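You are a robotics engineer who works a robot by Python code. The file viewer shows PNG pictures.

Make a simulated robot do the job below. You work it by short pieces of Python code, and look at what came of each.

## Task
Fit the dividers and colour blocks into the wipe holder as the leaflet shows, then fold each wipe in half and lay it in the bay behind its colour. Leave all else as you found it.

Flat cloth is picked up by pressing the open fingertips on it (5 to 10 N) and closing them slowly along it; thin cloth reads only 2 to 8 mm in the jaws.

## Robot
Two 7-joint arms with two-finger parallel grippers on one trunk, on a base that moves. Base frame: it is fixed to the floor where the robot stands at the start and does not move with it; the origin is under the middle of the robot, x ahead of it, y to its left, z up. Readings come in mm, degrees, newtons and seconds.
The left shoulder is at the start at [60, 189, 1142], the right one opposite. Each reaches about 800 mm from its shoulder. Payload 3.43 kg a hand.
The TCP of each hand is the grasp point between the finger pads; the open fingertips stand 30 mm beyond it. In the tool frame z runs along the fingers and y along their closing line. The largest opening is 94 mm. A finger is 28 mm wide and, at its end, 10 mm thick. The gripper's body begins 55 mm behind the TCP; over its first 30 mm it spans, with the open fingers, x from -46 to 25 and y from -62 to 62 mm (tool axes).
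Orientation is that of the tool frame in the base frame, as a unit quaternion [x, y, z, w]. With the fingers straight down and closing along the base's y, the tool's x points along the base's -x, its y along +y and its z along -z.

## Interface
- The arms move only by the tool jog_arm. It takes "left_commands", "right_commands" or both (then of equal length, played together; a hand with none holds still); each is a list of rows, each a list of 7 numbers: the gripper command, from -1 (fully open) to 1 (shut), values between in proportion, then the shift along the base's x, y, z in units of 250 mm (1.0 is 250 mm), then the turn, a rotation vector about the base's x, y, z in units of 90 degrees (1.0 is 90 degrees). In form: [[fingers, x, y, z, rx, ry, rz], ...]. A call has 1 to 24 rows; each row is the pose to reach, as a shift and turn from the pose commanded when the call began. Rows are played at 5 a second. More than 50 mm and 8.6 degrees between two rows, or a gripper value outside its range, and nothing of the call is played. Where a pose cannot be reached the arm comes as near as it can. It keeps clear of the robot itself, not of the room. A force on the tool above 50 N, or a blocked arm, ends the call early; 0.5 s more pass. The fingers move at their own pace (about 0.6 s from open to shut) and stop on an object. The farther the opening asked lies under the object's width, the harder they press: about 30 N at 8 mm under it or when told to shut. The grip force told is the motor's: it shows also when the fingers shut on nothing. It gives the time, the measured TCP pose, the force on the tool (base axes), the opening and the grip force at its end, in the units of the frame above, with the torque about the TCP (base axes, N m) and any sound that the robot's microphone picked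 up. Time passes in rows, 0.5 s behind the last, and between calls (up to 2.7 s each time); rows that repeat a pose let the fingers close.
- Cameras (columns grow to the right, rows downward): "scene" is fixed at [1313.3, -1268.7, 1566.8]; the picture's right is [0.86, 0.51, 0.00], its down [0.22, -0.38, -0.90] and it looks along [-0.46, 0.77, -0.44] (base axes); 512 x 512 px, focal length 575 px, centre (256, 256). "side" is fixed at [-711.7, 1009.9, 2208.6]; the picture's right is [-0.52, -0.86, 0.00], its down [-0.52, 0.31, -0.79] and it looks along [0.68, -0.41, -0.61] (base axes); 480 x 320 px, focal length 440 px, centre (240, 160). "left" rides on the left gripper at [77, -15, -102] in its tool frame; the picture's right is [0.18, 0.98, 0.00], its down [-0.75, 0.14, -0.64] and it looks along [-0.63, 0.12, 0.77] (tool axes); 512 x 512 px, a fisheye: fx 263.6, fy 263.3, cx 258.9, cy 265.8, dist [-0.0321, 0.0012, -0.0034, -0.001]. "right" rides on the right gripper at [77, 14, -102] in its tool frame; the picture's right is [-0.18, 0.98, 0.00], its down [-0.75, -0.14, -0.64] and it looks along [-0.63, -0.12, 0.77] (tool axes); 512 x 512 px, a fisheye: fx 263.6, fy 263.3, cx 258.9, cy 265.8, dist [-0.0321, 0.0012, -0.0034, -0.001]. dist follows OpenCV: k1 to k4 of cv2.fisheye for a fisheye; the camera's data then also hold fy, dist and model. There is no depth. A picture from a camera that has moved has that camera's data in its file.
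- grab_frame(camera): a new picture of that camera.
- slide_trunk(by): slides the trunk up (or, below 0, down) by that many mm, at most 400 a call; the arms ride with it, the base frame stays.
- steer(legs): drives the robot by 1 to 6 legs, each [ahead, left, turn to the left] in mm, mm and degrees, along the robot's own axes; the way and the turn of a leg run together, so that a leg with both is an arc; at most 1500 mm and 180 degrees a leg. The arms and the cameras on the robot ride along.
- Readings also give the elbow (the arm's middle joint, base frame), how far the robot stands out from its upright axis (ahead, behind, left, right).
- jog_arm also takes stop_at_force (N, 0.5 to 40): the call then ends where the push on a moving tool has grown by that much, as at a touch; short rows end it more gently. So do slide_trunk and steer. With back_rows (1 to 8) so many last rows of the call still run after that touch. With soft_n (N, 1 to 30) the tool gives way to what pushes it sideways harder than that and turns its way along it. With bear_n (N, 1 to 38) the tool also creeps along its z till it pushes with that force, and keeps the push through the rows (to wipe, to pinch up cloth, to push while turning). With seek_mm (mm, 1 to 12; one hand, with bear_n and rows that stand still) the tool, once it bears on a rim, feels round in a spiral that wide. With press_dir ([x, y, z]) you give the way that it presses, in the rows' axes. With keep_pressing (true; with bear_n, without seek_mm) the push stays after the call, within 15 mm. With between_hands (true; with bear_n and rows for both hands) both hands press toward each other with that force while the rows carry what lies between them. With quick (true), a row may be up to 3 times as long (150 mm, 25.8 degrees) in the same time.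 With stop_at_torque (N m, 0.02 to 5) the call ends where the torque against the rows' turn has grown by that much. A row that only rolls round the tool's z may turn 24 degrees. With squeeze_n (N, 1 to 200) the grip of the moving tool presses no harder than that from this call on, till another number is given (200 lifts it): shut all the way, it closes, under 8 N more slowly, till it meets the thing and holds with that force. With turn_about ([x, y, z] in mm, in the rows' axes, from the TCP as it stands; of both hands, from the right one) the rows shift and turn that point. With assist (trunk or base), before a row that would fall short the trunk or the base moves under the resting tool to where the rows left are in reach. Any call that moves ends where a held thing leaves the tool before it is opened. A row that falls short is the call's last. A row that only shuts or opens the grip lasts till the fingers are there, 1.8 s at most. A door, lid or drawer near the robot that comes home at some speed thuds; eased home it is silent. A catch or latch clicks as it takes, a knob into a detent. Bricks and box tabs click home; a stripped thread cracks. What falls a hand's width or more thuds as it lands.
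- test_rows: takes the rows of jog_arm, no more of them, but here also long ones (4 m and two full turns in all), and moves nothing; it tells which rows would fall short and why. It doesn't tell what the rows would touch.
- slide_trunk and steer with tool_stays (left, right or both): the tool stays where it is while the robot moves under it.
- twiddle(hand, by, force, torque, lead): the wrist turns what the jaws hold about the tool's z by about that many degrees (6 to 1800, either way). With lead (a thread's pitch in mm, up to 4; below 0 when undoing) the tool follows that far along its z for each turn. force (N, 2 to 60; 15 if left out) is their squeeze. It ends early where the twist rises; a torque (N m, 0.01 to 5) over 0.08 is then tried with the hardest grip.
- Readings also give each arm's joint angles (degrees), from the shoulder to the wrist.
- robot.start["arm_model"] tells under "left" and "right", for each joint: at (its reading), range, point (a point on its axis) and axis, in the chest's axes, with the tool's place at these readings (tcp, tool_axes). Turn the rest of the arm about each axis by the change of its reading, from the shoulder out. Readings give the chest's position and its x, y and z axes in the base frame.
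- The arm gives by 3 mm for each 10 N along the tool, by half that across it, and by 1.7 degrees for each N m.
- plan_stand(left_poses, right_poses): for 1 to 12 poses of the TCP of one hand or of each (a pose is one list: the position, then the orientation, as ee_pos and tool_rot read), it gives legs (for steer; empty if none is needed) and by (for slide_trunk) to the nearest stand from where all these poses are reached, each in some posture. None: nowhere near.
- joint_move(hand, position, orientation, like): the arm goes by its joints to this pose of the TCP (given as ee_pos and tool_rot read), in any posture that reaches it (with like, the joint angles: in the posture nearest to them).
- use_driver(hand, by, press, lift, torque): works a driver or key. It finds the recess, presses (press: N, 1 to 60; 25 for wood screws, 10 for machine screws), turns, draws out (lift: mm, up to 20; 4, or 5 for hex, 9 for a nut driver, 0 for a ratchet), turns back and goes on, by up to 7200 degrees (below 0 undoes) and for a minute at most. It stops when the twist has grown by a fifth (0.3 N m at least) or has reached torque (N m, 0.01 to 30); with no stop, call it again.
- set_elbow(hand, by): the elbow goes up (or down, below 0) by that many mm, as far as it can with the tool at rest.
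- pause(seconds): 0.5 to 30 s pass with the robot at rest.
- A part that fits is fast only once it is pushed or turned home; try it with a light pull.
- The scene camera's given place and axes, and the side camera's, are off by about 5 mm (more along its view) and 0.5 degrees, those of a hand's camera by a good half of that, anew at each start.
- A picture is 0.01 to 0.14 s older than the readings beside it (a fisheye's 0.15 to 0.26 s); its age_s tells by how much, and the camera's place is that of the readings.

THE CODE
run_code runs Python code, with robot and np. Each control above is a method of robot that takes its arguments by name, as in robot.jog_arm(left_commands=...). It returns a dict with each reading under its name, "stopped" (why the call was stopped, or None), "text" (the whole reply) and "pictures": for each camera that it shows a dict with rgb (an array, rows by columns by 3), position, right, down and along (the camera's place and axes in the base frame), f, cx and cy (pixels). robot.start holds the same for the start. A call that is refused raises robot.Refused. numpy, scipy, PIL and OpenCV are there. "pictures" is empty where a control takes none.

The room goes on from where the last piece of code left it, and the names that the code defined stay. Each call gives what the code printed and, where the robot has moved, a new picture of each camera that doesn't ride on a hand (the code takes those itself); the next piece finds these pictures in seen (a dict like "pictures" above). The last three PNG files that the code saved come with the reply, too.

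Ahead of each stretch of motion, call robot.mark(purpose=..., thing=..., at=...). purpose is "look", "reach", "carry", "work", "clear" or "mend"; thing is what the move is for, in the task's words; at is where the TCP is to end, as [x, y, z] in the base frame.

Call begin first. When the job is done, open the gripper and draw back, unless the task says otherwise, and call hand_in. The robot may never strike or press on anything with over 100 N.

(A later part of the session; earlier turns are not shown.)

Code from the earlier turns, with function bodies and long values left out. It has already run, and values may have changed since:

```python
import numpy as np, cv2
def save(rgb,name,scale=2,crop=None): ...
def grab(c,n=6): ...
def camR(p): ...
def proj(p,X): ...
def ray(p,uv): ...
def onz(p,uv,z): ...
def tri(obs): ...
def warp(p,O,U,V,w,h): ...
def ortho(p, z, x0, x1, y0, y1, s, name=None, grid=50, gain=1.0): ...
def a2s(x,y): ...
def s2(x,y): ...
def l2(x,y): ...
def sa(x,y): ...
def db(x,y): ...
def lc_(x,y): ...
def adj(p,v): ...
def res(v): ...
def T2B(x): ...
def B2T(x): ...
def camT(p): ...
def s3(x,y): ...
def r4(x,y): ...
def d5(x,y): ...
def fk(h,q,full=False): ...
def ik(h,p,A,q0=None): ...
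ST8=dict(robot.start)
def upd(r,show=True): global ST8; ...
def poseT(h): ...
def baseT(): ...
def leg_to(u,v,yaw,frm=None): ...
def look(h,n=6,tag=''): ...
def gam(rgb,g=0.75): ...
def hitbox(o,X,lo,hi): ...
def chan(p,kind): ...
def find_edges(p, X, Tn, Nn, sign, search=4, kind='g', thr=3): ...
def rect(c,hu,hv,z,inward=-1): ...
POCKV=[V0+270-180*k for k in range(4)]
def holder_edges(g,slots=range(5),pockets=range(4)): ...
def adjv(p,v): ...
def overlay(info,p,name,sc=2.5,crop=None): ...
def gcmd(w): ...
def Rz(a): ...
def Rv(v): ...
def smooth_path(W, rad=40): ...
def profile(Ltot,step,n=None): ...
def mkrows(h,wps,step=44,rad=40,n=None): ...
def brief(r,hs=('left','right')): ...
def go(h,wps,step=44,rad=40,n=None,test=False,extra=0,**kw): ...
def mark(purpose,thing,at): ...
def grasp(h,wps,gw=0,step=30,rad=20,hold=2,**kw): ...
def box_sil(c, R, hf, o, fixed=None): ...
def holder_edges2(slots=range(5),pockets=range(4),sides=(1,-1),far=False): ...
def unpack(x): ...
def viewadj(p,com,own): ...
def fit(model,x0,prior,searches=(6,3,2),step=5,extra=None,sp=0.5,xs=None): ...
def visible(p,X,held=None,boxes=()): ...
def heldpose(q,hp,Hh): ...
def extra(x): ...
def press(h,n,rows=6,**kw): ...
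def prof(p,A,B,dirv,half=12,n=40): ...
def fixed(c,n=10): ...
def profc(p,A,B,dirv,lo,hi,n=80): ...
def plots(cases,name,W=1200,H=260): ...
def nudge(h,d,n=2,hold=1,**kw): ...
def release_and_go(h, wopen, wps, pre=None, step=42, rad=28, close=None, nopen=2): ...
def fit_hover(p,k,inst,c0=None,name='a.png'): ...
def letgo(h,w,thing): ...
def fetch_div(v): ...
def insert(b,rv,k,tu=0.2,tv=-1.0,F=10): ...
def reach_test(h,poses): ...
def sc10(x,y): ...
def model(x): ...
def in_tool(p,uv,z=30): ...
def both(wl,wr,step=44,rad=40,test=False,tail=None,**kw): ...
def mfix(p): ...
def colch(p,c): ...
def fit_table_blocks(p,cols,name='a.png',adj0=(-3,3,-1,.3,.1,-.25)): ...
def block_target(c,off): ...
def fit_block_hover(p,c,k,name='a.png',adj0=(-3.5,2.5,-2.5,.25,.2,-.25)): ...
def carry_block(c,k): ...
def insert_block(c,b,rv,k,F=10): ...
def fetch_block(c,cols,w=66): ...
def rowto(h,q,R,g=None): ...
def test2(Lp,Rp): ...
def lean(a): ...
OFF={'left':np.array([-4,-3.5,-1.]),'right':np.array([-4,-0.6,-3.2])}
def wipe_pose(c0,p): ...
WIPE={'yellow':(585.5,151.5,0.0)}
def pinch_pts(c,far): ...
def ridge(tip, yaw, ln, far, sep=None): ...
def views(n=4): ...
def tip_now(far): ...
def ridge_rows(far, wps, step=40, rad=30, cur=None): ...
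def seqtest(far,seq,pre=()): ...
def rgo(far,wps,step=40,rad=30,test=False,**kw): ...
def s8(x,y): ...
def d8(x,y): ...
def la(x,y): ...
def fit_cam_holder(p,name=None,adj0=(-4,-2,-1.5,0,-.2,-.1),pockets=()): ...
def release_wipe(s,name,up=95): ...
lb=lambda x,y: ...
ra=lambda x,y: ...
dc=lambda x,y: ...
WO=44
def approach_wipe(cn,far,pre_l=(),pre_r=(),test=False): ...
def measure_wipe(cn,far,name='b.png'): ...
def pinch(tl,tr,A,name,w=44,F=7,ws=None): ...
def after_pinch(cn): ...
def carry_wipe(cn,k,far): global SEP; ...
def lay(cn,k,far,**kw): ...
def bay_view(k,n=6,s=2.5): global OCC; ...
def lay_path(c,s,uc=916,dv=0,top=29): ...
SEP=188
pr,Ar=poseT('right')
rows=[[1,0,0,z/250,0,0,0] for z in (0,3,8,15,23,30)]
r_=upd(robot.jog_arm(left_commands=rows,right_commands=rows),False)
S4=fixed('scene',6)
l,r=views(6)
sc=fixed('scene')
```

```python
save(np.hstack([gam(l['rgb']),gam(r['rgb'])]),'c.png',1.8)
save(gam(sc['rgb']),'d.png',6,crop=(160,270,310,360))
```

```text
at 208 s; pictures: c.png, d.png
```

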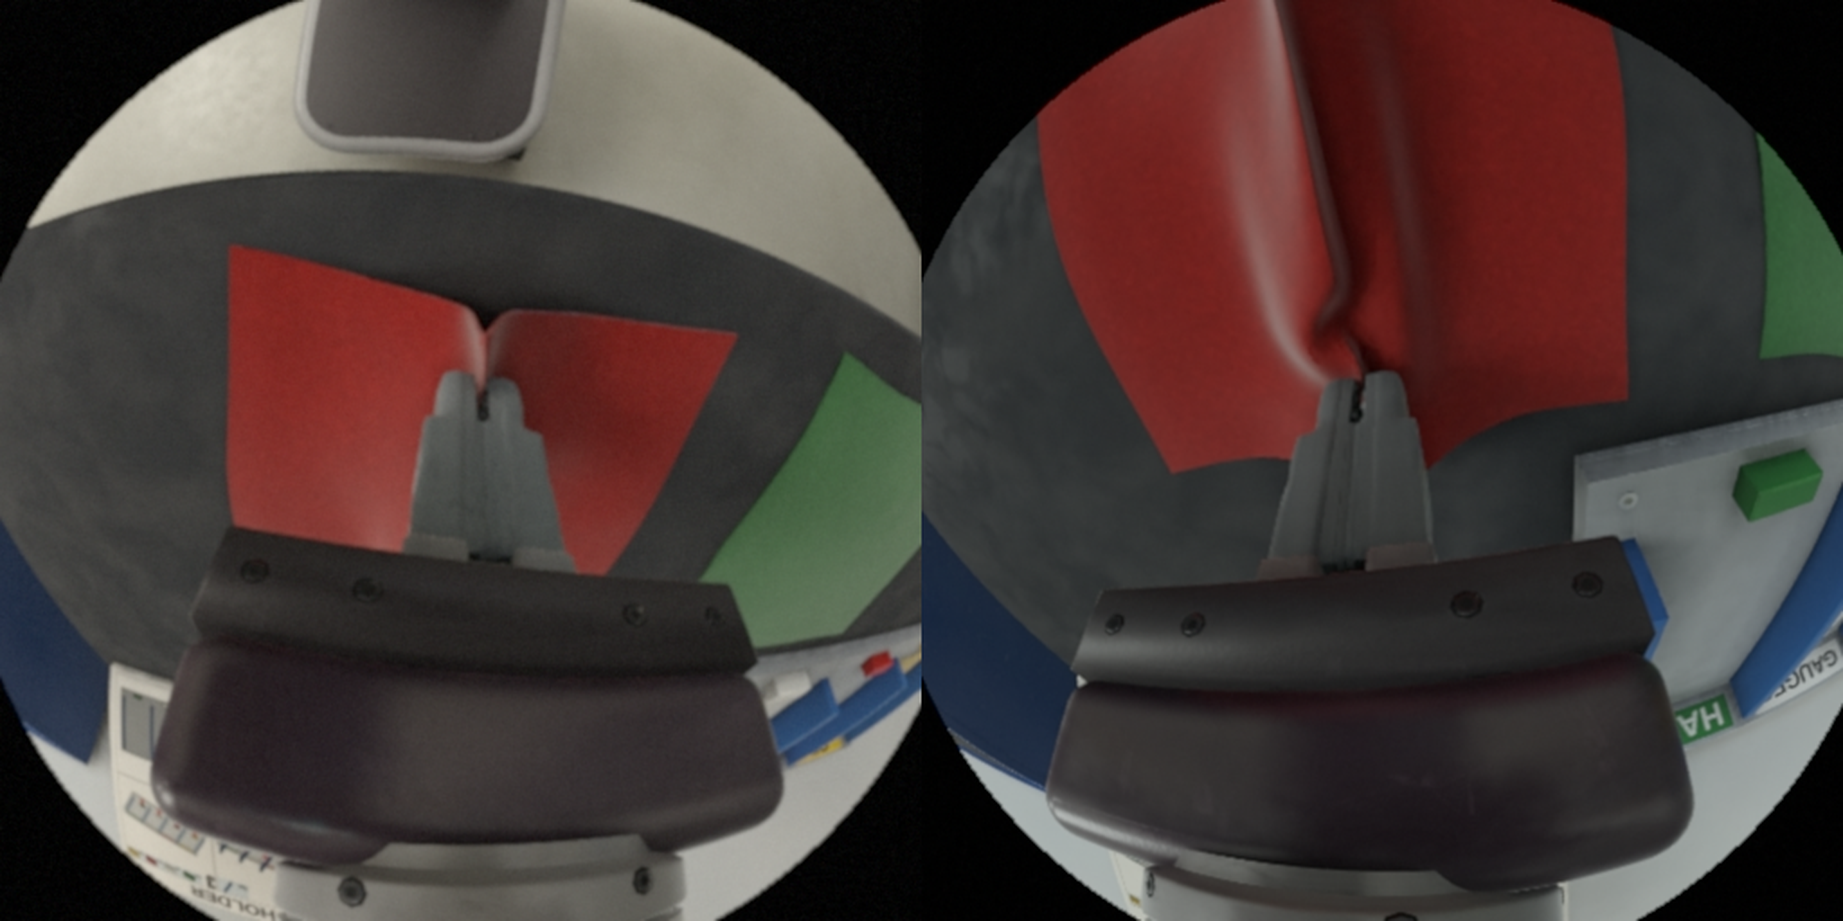

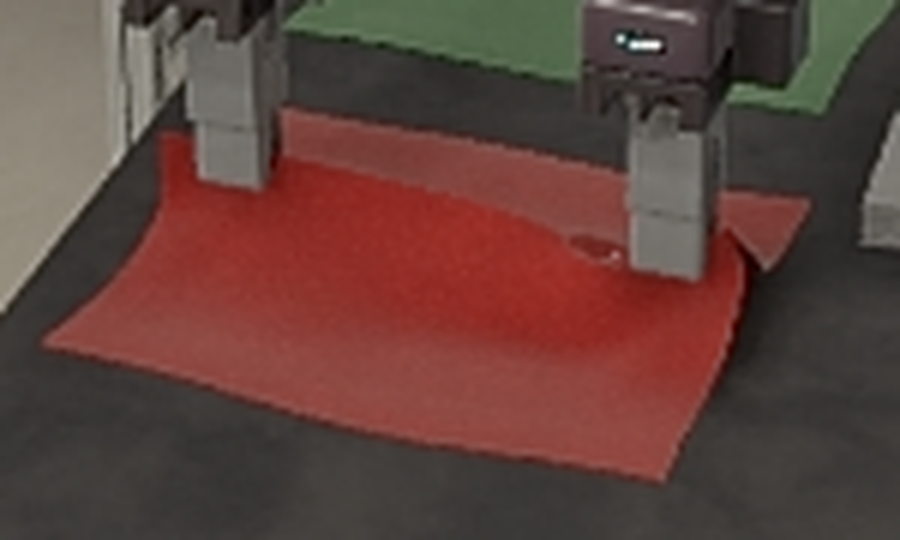

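```python
def lift_wipe(cn,k,far):
    global SEP
    s=1 if far=='left' else -1; c=POCKV[k]; near='left' if far=='right' else 'right'
    pf,pn=poseT(far)[0]+OFF[far],poseT(near)[0]+OFF[near]; d=pf-pn
    SEP=float(np.hypot(*d[:2]))-0.0; yaw=WIPE[cn][2]
    b0=baseT(); tgt=(470,c+s*154,0); shl=np.array([tgt[0]-b0[0],tgt[1]-b0[1],0]); a=tip_now(far); fin=np.array([914,c-s*33,1026]); e=fin-shl
    wp=[(np.r_[a[:2],955],yaw,0,0),(np.r_[(a+(e-a)*.45)[:2],1008],yaw/2,s*12,0),(e,0,s*25,0)]
    n,tt=rgo(far,wp,step=24,rad=25,test=True); print(n,tt,SEP); assert tt.startswith('every')
    mark('work',cn+' wipe',ridge(e,0,s*25,far)[far][0]); rgo(far,wp,step=24,rad=25)
    return tgt,fin
def drive_wipe(cn,far,tgt,fin):
    s=1 if far=='left' else -1
    assert ST8['left_gripper_width']>1 and ST8['right_gripper_width']>1
    mark('carry',cn+' wipe',ridge(fin,0,s*25,far)[far][0])
    r_=upd(robot.steer(legs=[leg_to(*tgt)]),False); brief(r_); print(baseT(),tip_now(far))
tgt,fin=lift_wipe('red',1,'right')
l,r=views(6)
sc=fixed('scene'); save(gam(sc['rgb']),'d.png',5,crop=(140,200,330,370))
```

```text
12 left hand would fall short: row 4 (row 4: joint 4 at its end (1 is at the shoulder); short by 11.0 mm and 0.0 degrees; the last pose is in reach with the trunk moved by -50.0 mm; with assist the robot looks for a place from which the rows are in reach) 187.5359362142357
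Traceback (most recent call last):
  File "code90", line 16, in <module>
    tgt,fin=lift_wipe('red',1,'right')
            ~~~~~~~~~^^^^^^^^^^^^^^^^^
  File "code90", line 8, in lift_wipe
    n,tt=rgo(far,wp,step=24,rad=25,test=True); print(n,tt,SEP); assert tt.startswith('every')
                                                                       ~~~~~~~~~~~~~^^^^^^^^^
AssertionError
at 208 s; pictures: scene, side
```

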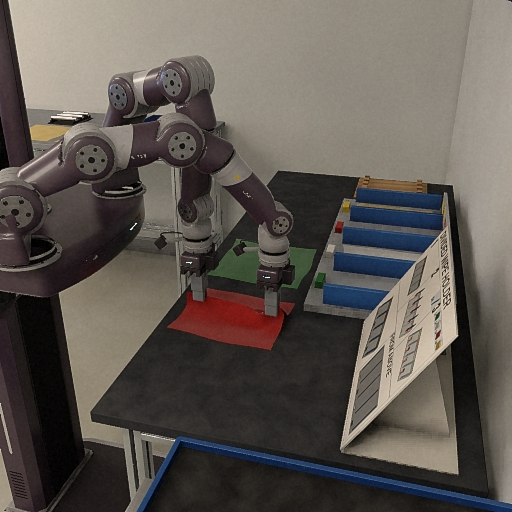

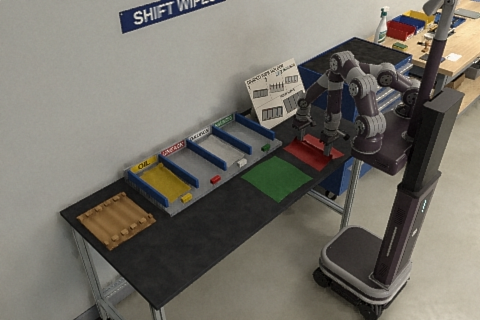

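```python
far='right'; s=-1; c=POCKV[1]; yaw=WIPE['red'][2]
b0=baseT(); tgt=(470,c+s*154,0); shl=np.array([tgt[0]-b0[0],tgt[1]-b0[1],0]); a=tip_now(far); fin=np.array([914,c-s*33,1026]); e=fin-shl
print(a,e,yaw, ST8.get('left_joints'), [k for k in ST8.keys()])
for du in (0,5,10,15,20):
  for ln in (0,4,8):
    wp=[(np.r_[a[:2]+[du,0],955],yaw,s*ln,0),(np.r_[(a+(e-a)*.55)[:2],1008],yaw/2,s*14,0),(e,0,s*25,0)]
    print(du,ln,rgo(far,wp,step=24,rad=25,test=True))
```

```text
[ 584.62 -446.08  866.9 ] [ 646.65 -356.47 1026.  ] -3.6 None ['stopped', 'text', 'time_s', 'left_ee_pos', 'left_tool_rot', 'left_wrist_force', 'left_wrist_torque', 'left_gripper_width', 'left_finger_force', 'left_joint angles', 'left_elbow', 'right_ee_pos', 'right_tool_rot', 'right_wrist_force', 'right_wrist_torque', 'right_gripper_width', 'right_finger_force', 'right_joint angles', 'right_elbow', 'trunk travel left (down, up)', 'robot x, y, heading', 'stands out', 'chest position', 'chest axes', 'pictures', 'arm_model', "left joints allow a turn about the tool's z of", 'left_mean force', 'right_mean force', 'stopped in row 9 (left hand)', 'stopped in row 8 (left hand)', "right joints allow a turn about the tool's z of", 'right hand out of reach, approached as far as the arm can', 'stopped in row 8 (right hand)', 'stopped in row 9 (right hand)']
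0 0 (12, 'left hand would fall short: row 4 (row 4: joint 4 at its end (1 is at the shoulder); short by 11.0 mm and 0.0 degrees; the last pose is in reach with the trunk moved by -50.0 mm; with assist the robot looks for a place from which the rows are in reach)')
0 4 (11, 'every row is in reach')
0 8 (11, 'every row is in reach')
5 0 (12, 'every row is in reach')
5 4 (11, 'every row is in reach')
5 8 (11, 'every row is in reach')
10 0 (12, 'every row is in reach')
10 4 (11, 'every row is in reach')
10 8 (11, 'every row is in reach')
15 0 (12, 'every row is in reach')
15 4 (11, 'every row is in reach')
15 8 (11, 'every row is in reach')
20 0 (12, 'every row is in reach')
20 4 (11, 'every row is in reach')
20 8 (11, 'every row is in reach')
at 208 s; pictures: scene, side
```

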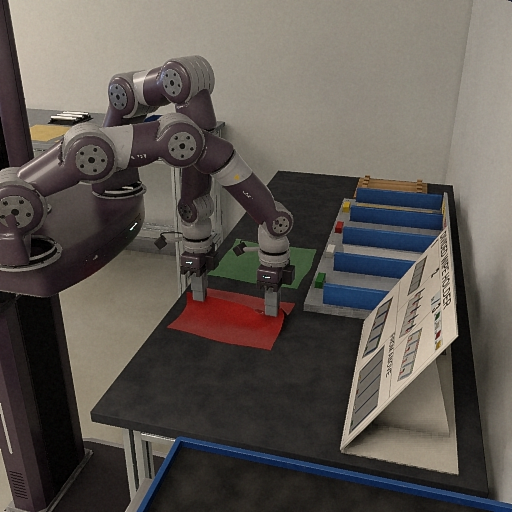

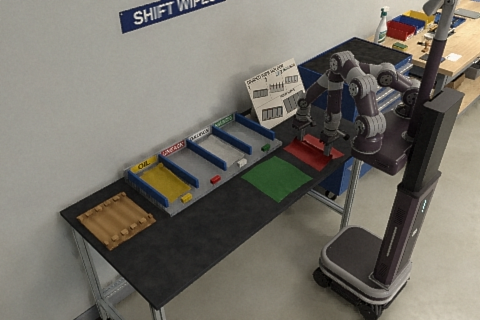

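```python
wp=[(np.r_[a[:2]+[4,0],957],yaw,s*4,0),(np.r_[(a+(e-a)*.45)[:2],1008],yaw/2,s*14,0),(e,0,s*25,0)]
n,tt=rgo(far,wp,step=24,rad=25,test=True); print(n,tt,SEP); assert tt.startswith('every')
mark('work','red wipe',ridge(e,0,s*25,far)[far][0]); rgo(far,wp,step=24,rad=25)
l,r=views(6)
sc=fixed('scene'); save(gam(sc['rgb']),'d.png',5,crop=(160,180,350,350))
```

```text
11 every row is in reach 187.5359362142357
left tcp [ 556.8  -366.19 1054.  ] rot [25.14 -0.28  0.31] F [ 0.78  0.21 -0.2 ] T [-0.05  0.05  0.03] w 2.4 gf 30.4
right tcp [ 743.79 -367.63 1056.9 ] rot [24.67 -0.22  0.29] F [-0.03 -0.51 -0.2 ] T [0.02 0.05 0.01] w 2.1 gf 30.1
  t 212.9 stopped: None | left joints allow a turn about the tool's z of: [40.0, -300.0] | right joints allow a turn about the tool's z of: [150.0, -180.0]
at 214 s; pictures: scene, side, a.png, d.png
```

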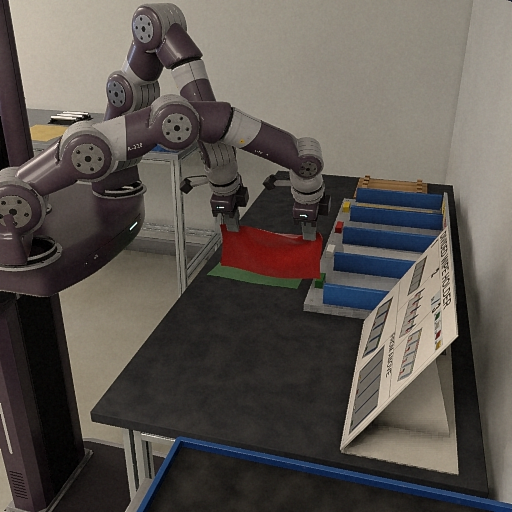

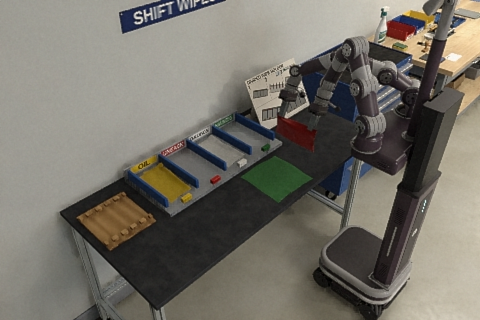

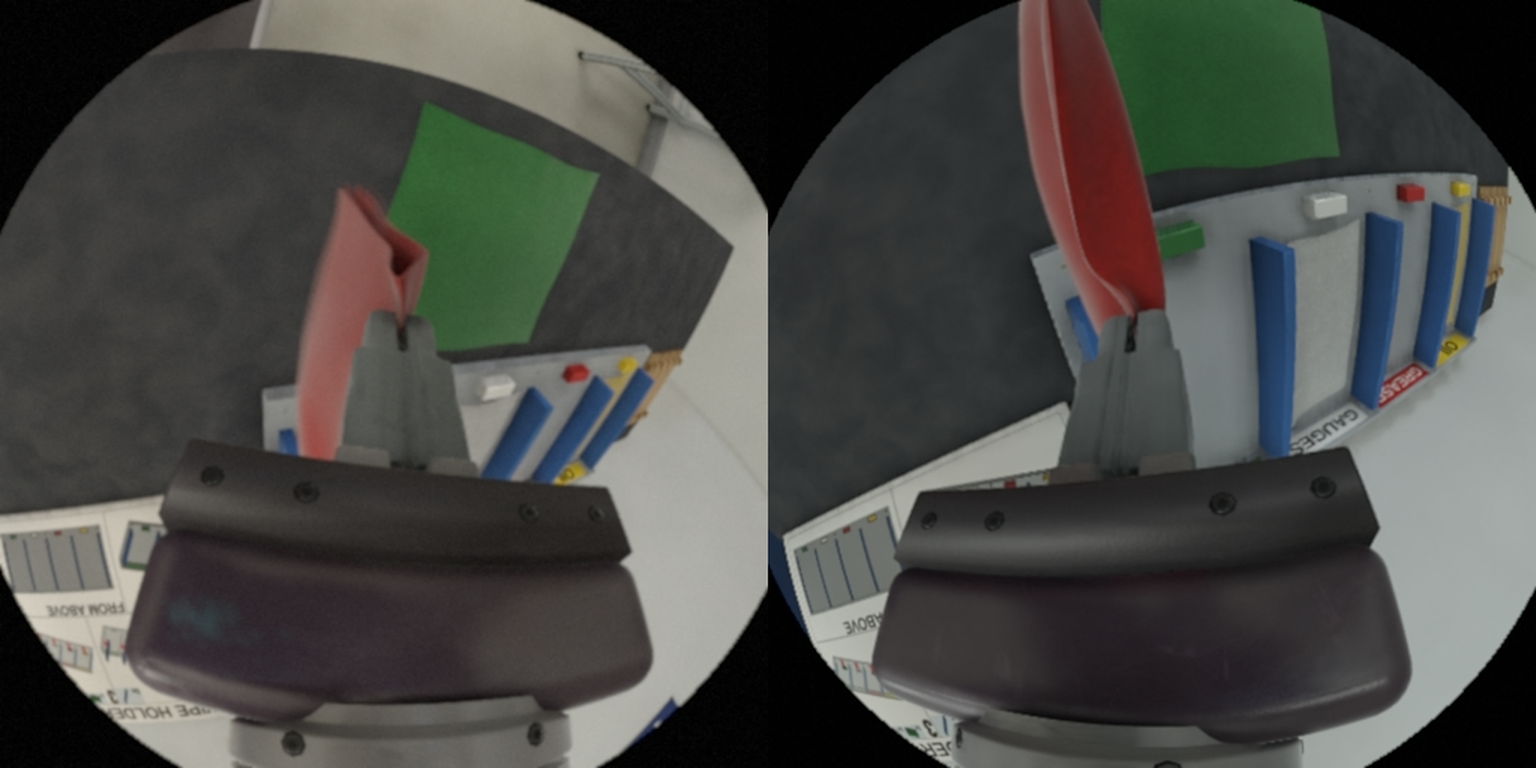

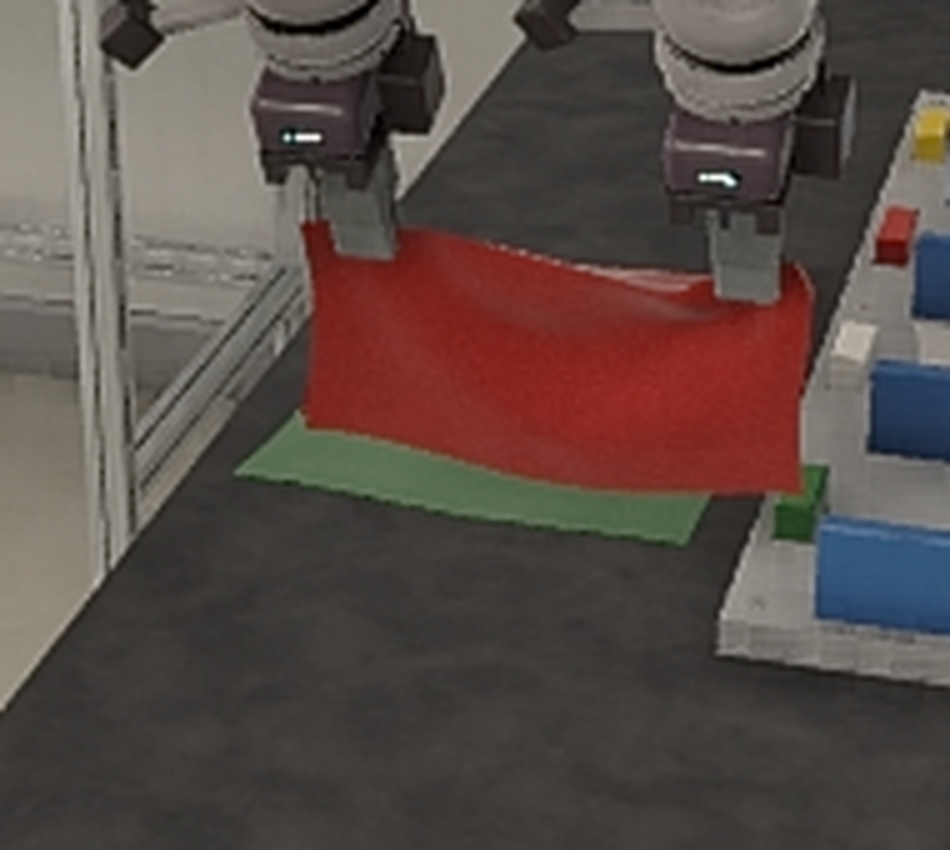

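```python
def onv(cam,uv,v):
    P0=onz(cam,np.array([uv],float),0)[0]; P1=onz(cam,np.array([uv],float),500)[0]
    t=(v-P0[1])/(P1[1]-P0[1]); return P0+(P1-P0)*t
for uv in [(160+800/5,180+492/5),(160+600/5,180+490/5),(160+310/5,180+428/5),(160+800/5,180+265/5),(160+305/5,180+222/5)]:
    print([onv(sc,np.array(uv)-.5,v).round(0) for v in (-366,-356,-346)])
```

```text
[array([ 776., -366.,  923.]), array([ 774., -356.,  918.]), array([ 773., -346.,  912.])]
[array([ 679., -366.,  910.]), array([ 677., -356.,  905.]), array([ 675., -346.,  900.])]
[array([ 532., -366.,  924.]), array([ 529., -356.,  919.]), array([ 525., -346.,  914.])]
[array([ 770., -366., 1039.]), array([ 769., -356., 1035.]), array([ 767., -346., 1031.])]
[array([ 533., -366., 1034.]), array([ 529., -356., 1030.]), array([ 526., -346., 1025.])]
at 214 s; pictures: none, as the robot has not moved
```

```python
SEP=189.5
e2=e+[0,0,12]; fin2=fin+[0,0,12]
n,tt=rgo(far,[(e2,0,s*25,0)],step=24,rad=25,test=True); print(n,tt); assert tt.startswith('every')
mark('carry','red wipe',ridge(e2,0,s*25,far)[far][0]); rgo(far,[(e2,0,s*25,0)],step=24,rad=25)
drive_wipe('red',far,tgt,fin2)
l,r=views(6)
sc=fixed('scene'); save(gam(sc['rgb']),'d.png',5,crop=(290,120,480,290))
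```

```text
1 every row is in reach
left tcp [ 555.48 -365.32 1066.  ] rot [24.93  0.09 -0.41] F [ 1.34  0.37 -0.3 ] T [-0.06  0.01  0.01] w 2.4 gf 29.8
right tcp [ 744.03 -369.46 1067.5 ] rot [25.14 -0.16 -0.28] F [-0.9  -0.28 -0.1 ] T [0.   0.04 0.01] w 2.1 gf 30.0
  t 215.3 stopped: None | left joints allow a turn about the tool's z of: [40.0, -300.0] | right joints allow a turn about the tool's z of: [0.0, 0.0]
left tcp [ 817.98  113.25 1065.9 ] rot [24.85  0.22 -0.05] F [ 1.66  0.38 -0.2 ] T [-0.07  0.01  0.01] w 2.4 gf 29.9
right tcp [1007.18  109.97 1067.3 ] rot [25.15 -0.05 -0.05] F [-0.9  -0.28  0.2 ] T [-0.01  0.09  0.03] w 2.1 gf 30.2
  t 218.9 stopped: None | 
[464.15 -62.46   0.2 ] [ 908.54  122.24 1037.31]
at 220 s; pictures: scene, side, a.png, d.png
```

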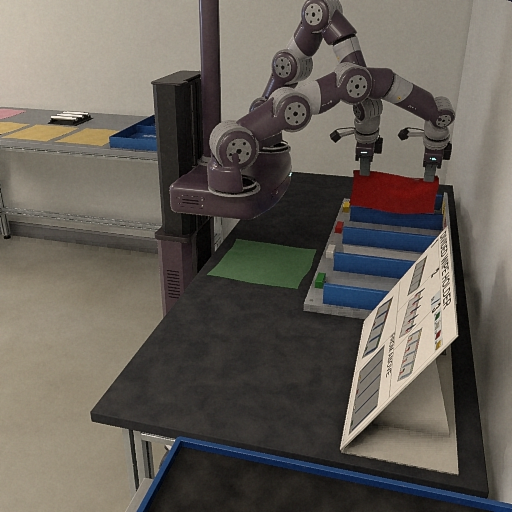

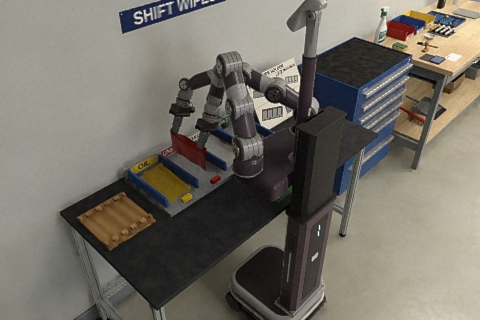

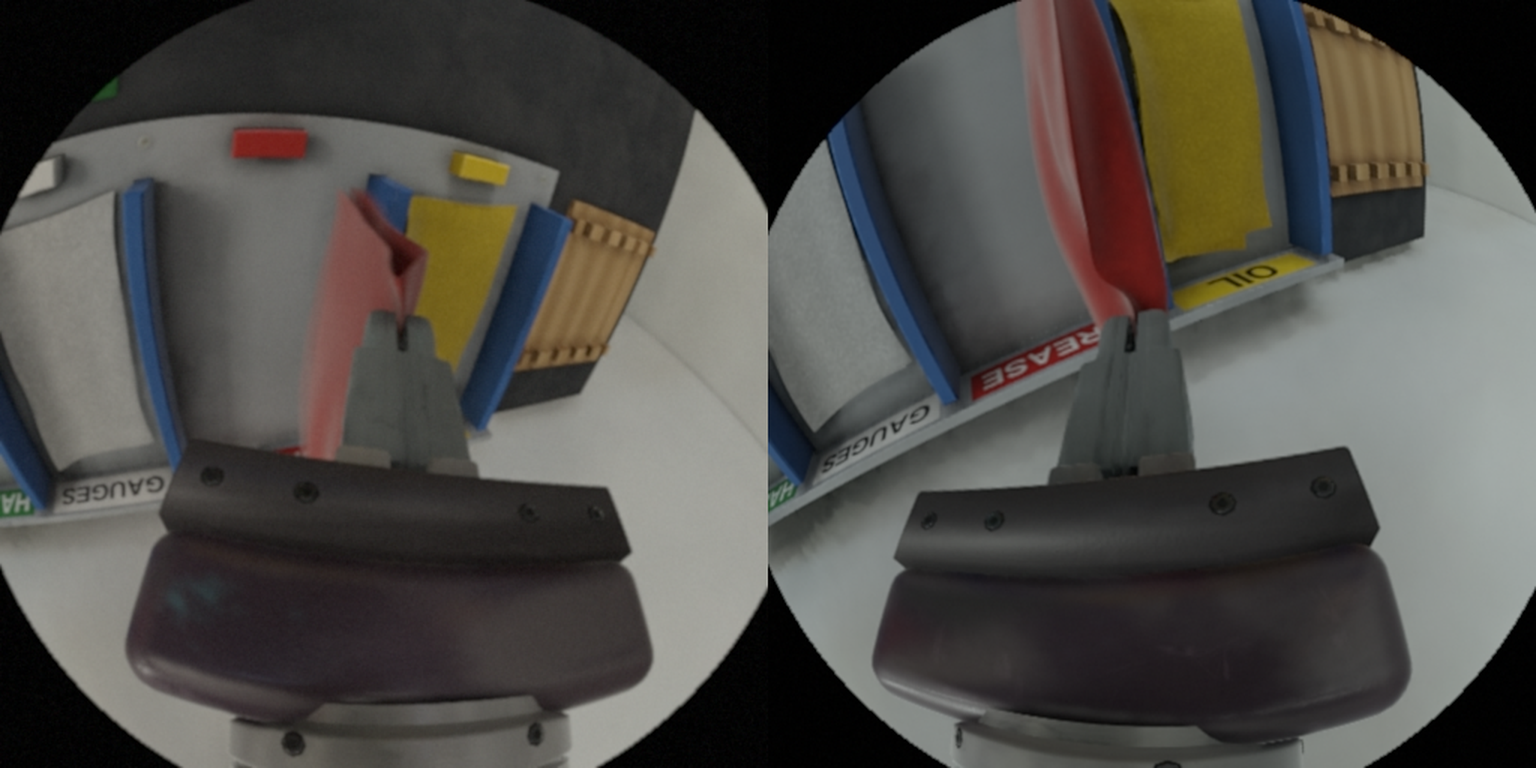

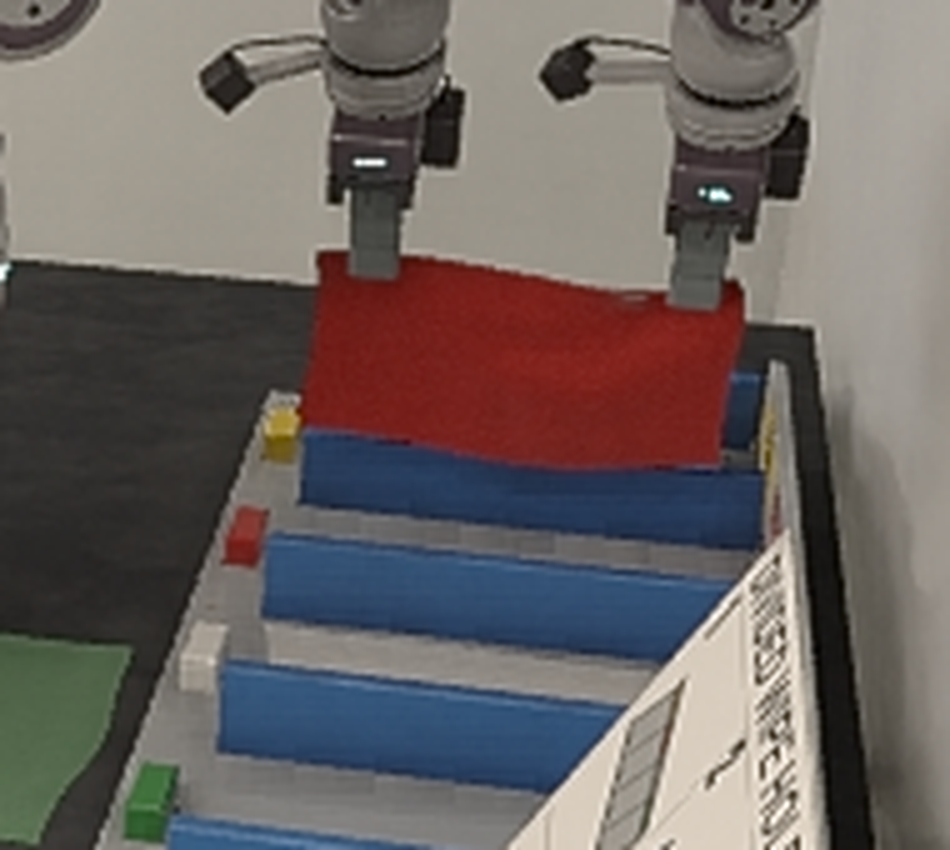

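```python
SEP=189
lay('red',1,'right')
lq,rq=bay_view(1)
```

```text
14 every row is in reach
left tcp [825.8   44.28 896.  ] rot [16.36  0.05  0.21] F [ 1.24 -0.02  0.2 ] T [0.02 0.04 0.01] w 2.4 gf 30.4
right tcp [1014.03   41.26  898.6 ] rot [16.15  0.19  0.21] F [-0.92  0.04  1.4 ] T [0.03 0.05 0.  ] w 2.1 gf 29.7
  t 224.1 stopped: None | left joints allow a turn about the tool's z of: [70.0, -300.0] | right joints allow a turn about the tool's z of: [160.0, -180.0]
left adj [-2.55 -4.53 -3.18 -0.45 -0.72 -0.28] tcp off [-1.17 -5.64 -2.53] 260 0.17
right adj [-3.42 -3.14 -4.2   0.03  0.14 -0.16] tcp off [-3.65 -3.3  -4.39] 122 0.13
at 224 s; pictures: scene, side, a.png, b.png
```

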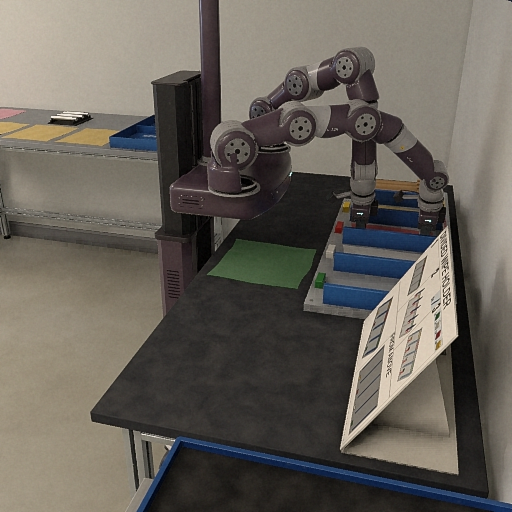

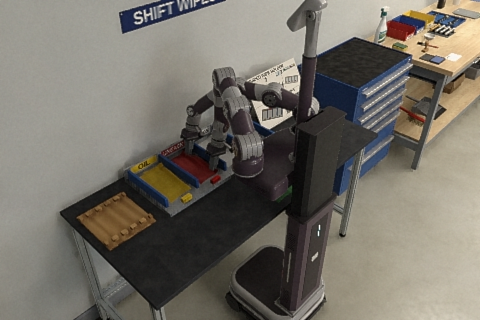

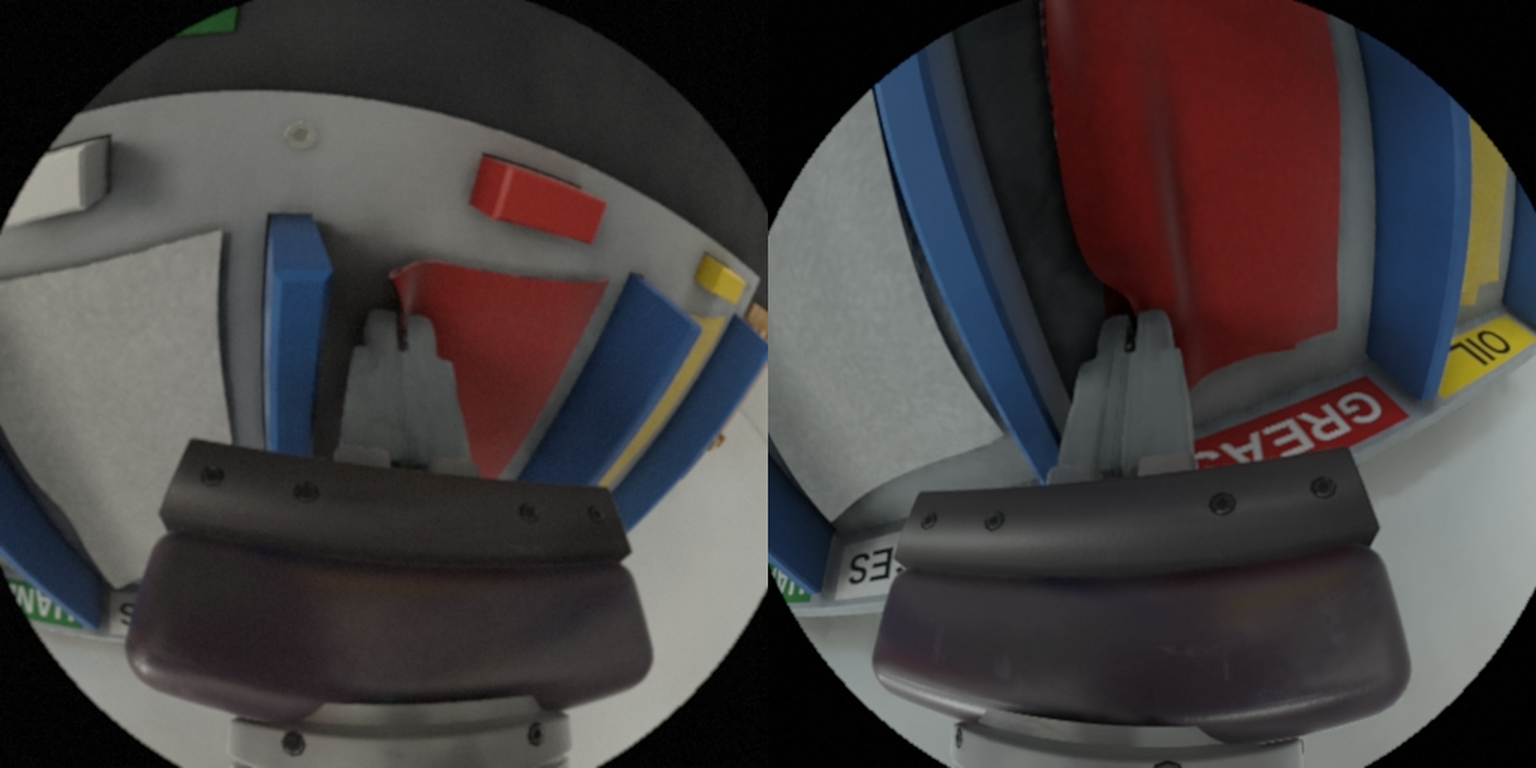

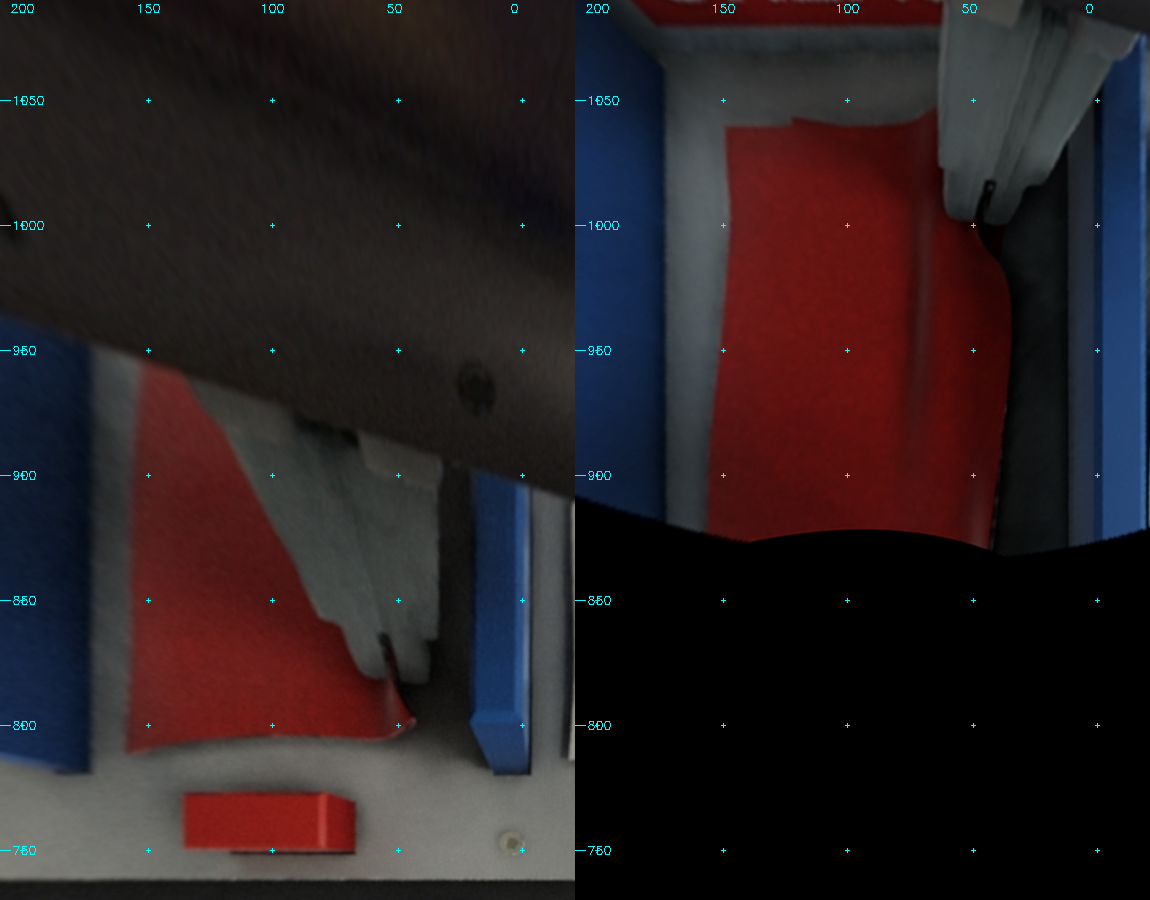

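```python
l,r=views(16)
def enh(x,g=0.5): return (255*np.clip((x.astype(float)/140),0,1)**g).astype(np.uint8)
save(enh(r['rgb']),'c.png',5,crop=(170,120,410,300))
save(enh(l['rgb']),'d.png',5,crop=(220,150,430,330))
```

```text
at 224 s; pictures: a.png, c.png, d.png
```

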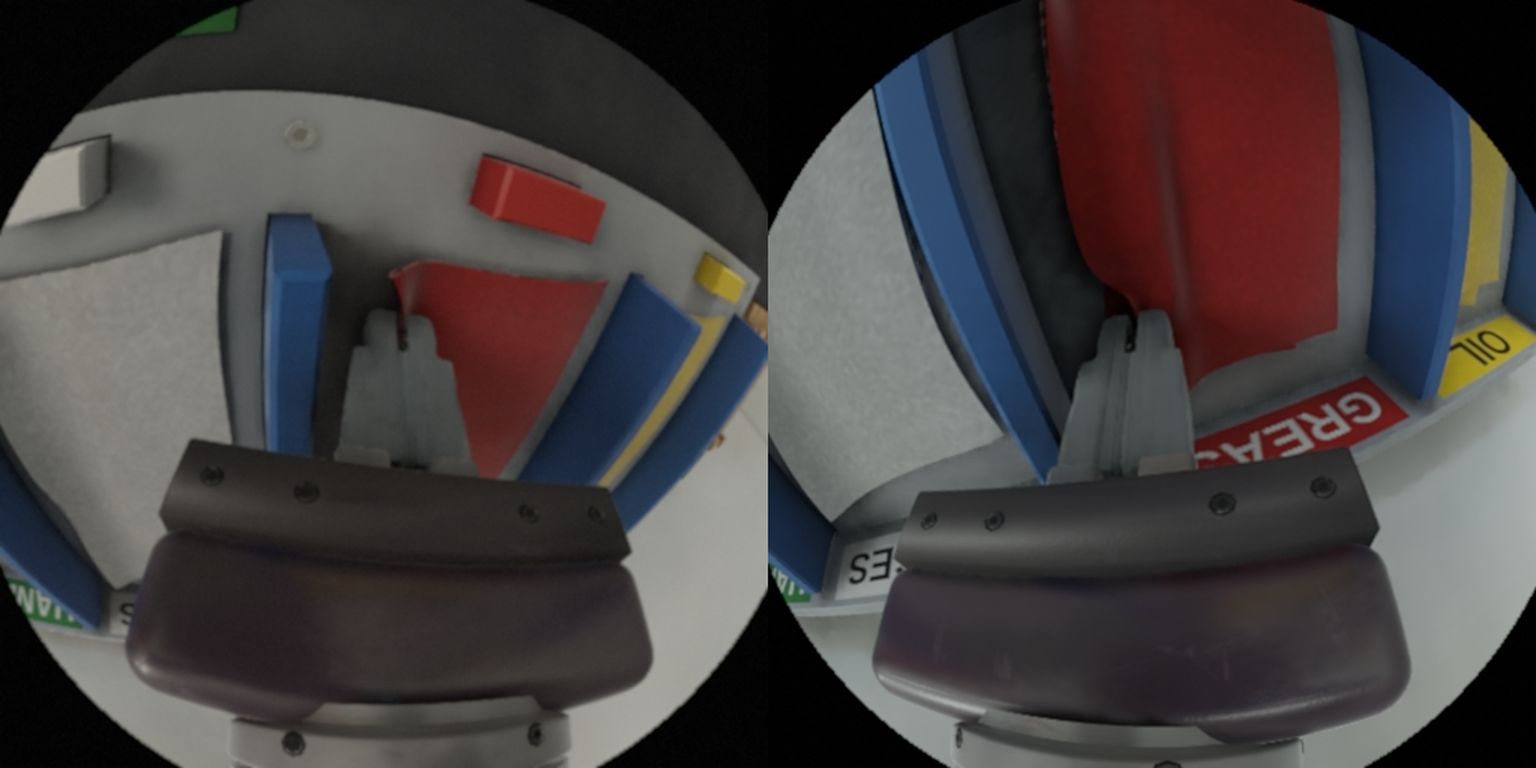

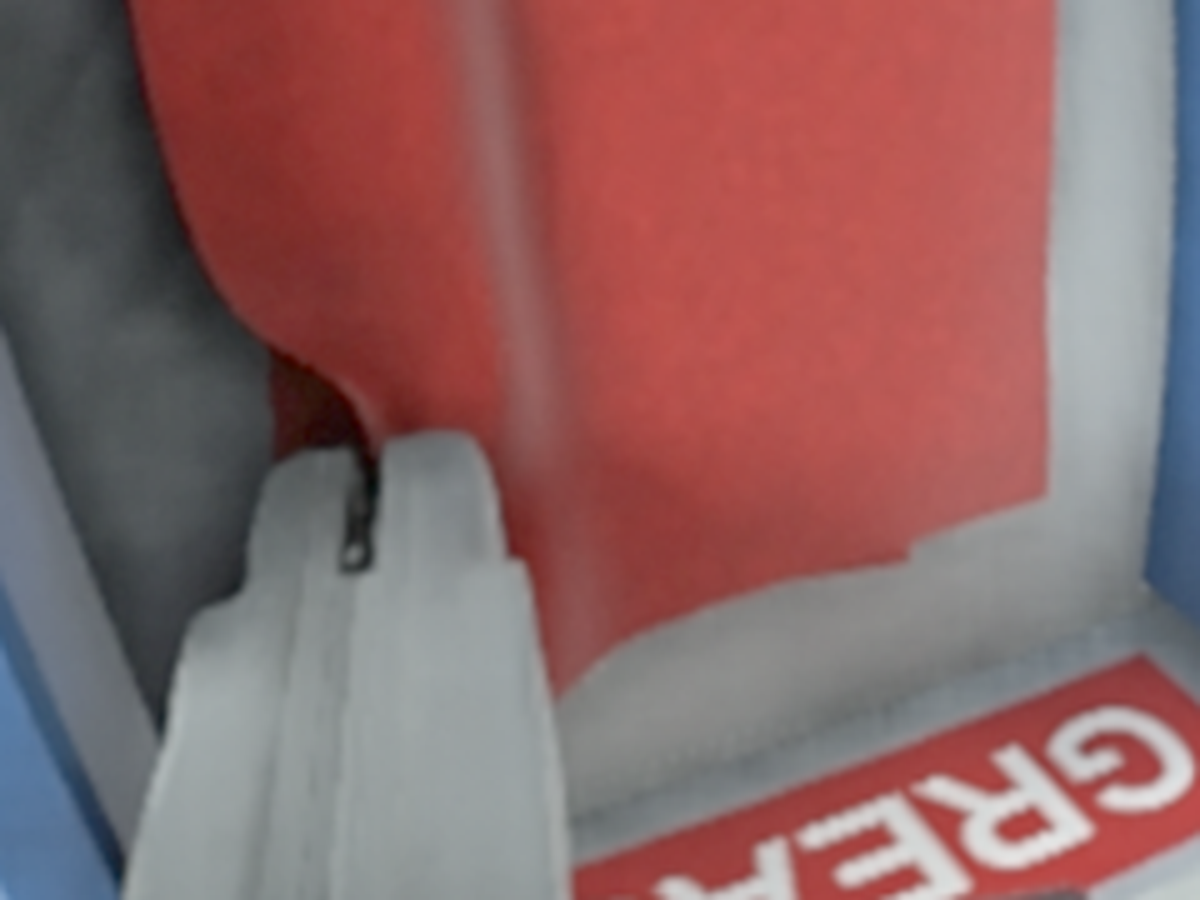

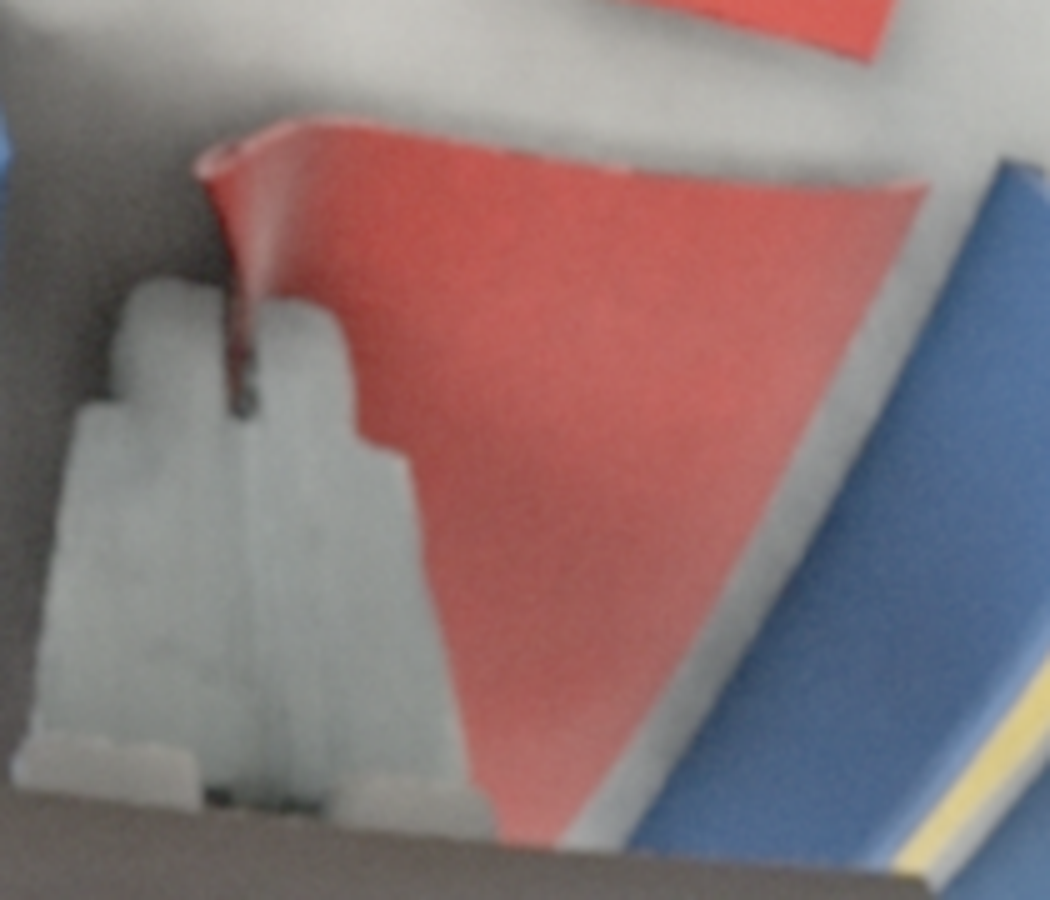

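```python
print(tip_now('right'), baseT())
def relay_path(c,s,uc=916,top=29,amax=86):
    P=[(0,925,22,0),(50,972,top,-1),(amax,978,top+2,-2),(amax-11,955,top+2,-2),(28,948,top-3,-1),(-9,908,20,0),(-46,866,16,0)]
    return [(np.array([uc+du,c-s*a,z]),0,s*ln,0) for a,z,ln,du in P]
for top in (25,29,33,37):
    for amax in (78,86):
        print(top,amax,rgo('right',relay_path(94,-1,top=top,amax=amax),step=21,rad=10,test=True))
```

```text
[915.84  49.11 866.4 ] [464.12 -62.56   0.2 ]
25 78 (17, 'every row is in reach')
25 86 (18, 'every row is in reach')
29 78 (17, 'every row is in reach')
29 86 (18, 'every row is in reach')
33 78 (17, 'every row is in reach')
33 86 (18, 'every row is in reach')
37 78 (19, 'every row is in reach')
37 86 (20, 'every row is in reach')
at 224 s; pictures: scene, side
```

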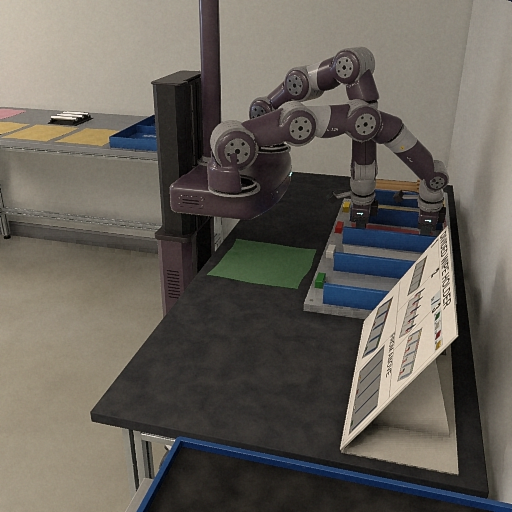

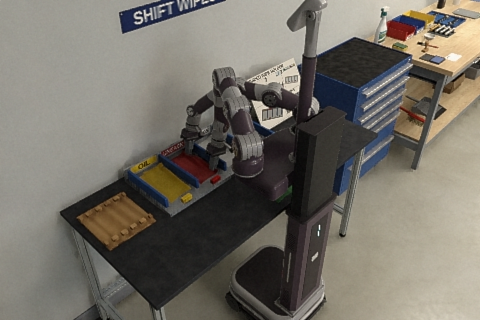

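```python
for top in (17,21,25):
    print(top,rgo('right',relay_path(94,-1,top=top,amax=86),step=21,rad=10,test=True))
    if rgo('right',relay_path(94,-1,top=top,amax=86),step=21,rad=10,test=True)[1].startswith('every'): break
wp=relay_path(94,-1,top=top,amax=86)
n,tt=rgo('right',wp[:5],step=16,rad=10,test=True); print(n,tt); assert tt.startswith('every')
mark('mend','red wipe',ridge(*wp[4][:3],'right')['right'][0]); rgo('right',wp[:5],step=16,rad=10)
lq,rq=bay_view(1,n=10)
l,r=views(10)
save(enh(r['rgb']),'c.png',4,crop=(170,60,410,300))
```

```text
17 (19, 'right hand would fall short: row 7, 8, 9, 10, 11, 12, 13 (row 7: joint 6 at its end (1 is at the shoulder); short by 11.0 mm and 1.0 degrees; another posture of the arm reaches the last pose; with assist the robot looks for a place from which the rows are in reach)')
21 (18, 'right hand would fall short: row 8, 9, 10 (row 8: joint 6 at its end (1 is at the shoulder); short by 22.0 mm and 1.0 degrees; another posture of the arm reaches the last pose; with assist the robot looks for a place from which the rows are in reach)')
25 (18, 'every row is in reach')
17 every row is in reach
left tcp [824.71 115.17 976.1 ] rot [21.65  0.17 -0.14] F [ 1.19  0.2  -0.2 ] T [-0.01  0.04  0.02] w 2.4 gf 30.2
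right tcp [1013.57  111.78  978.2 ] rot [21.94 -0.22 -0.25] F [-0.34 -0.12 -0.2 ] T [0.01 0.07 0.02] w 2.1 gf 30.1
  t 227.9 stopped: None | left joints allow a turn about the tool's z of: [60.0, -300.0] | right joints allow a turn about the tool's z of: [150.0, -190.0]
left adj [-1.8  -4.01 -1.97 -0.39 -0.75 -0.25] tcp off [-0.42 -4.96 -1.3 ] 356 0.19
right adj [-2.61 -3.58 -3.9   0.04  0.14 -0.18] tcp off [-2.79 -3.76 -4.08] 241 0.26
at 228 s; pictures: scene, side, b.png, a.png, c.png
```

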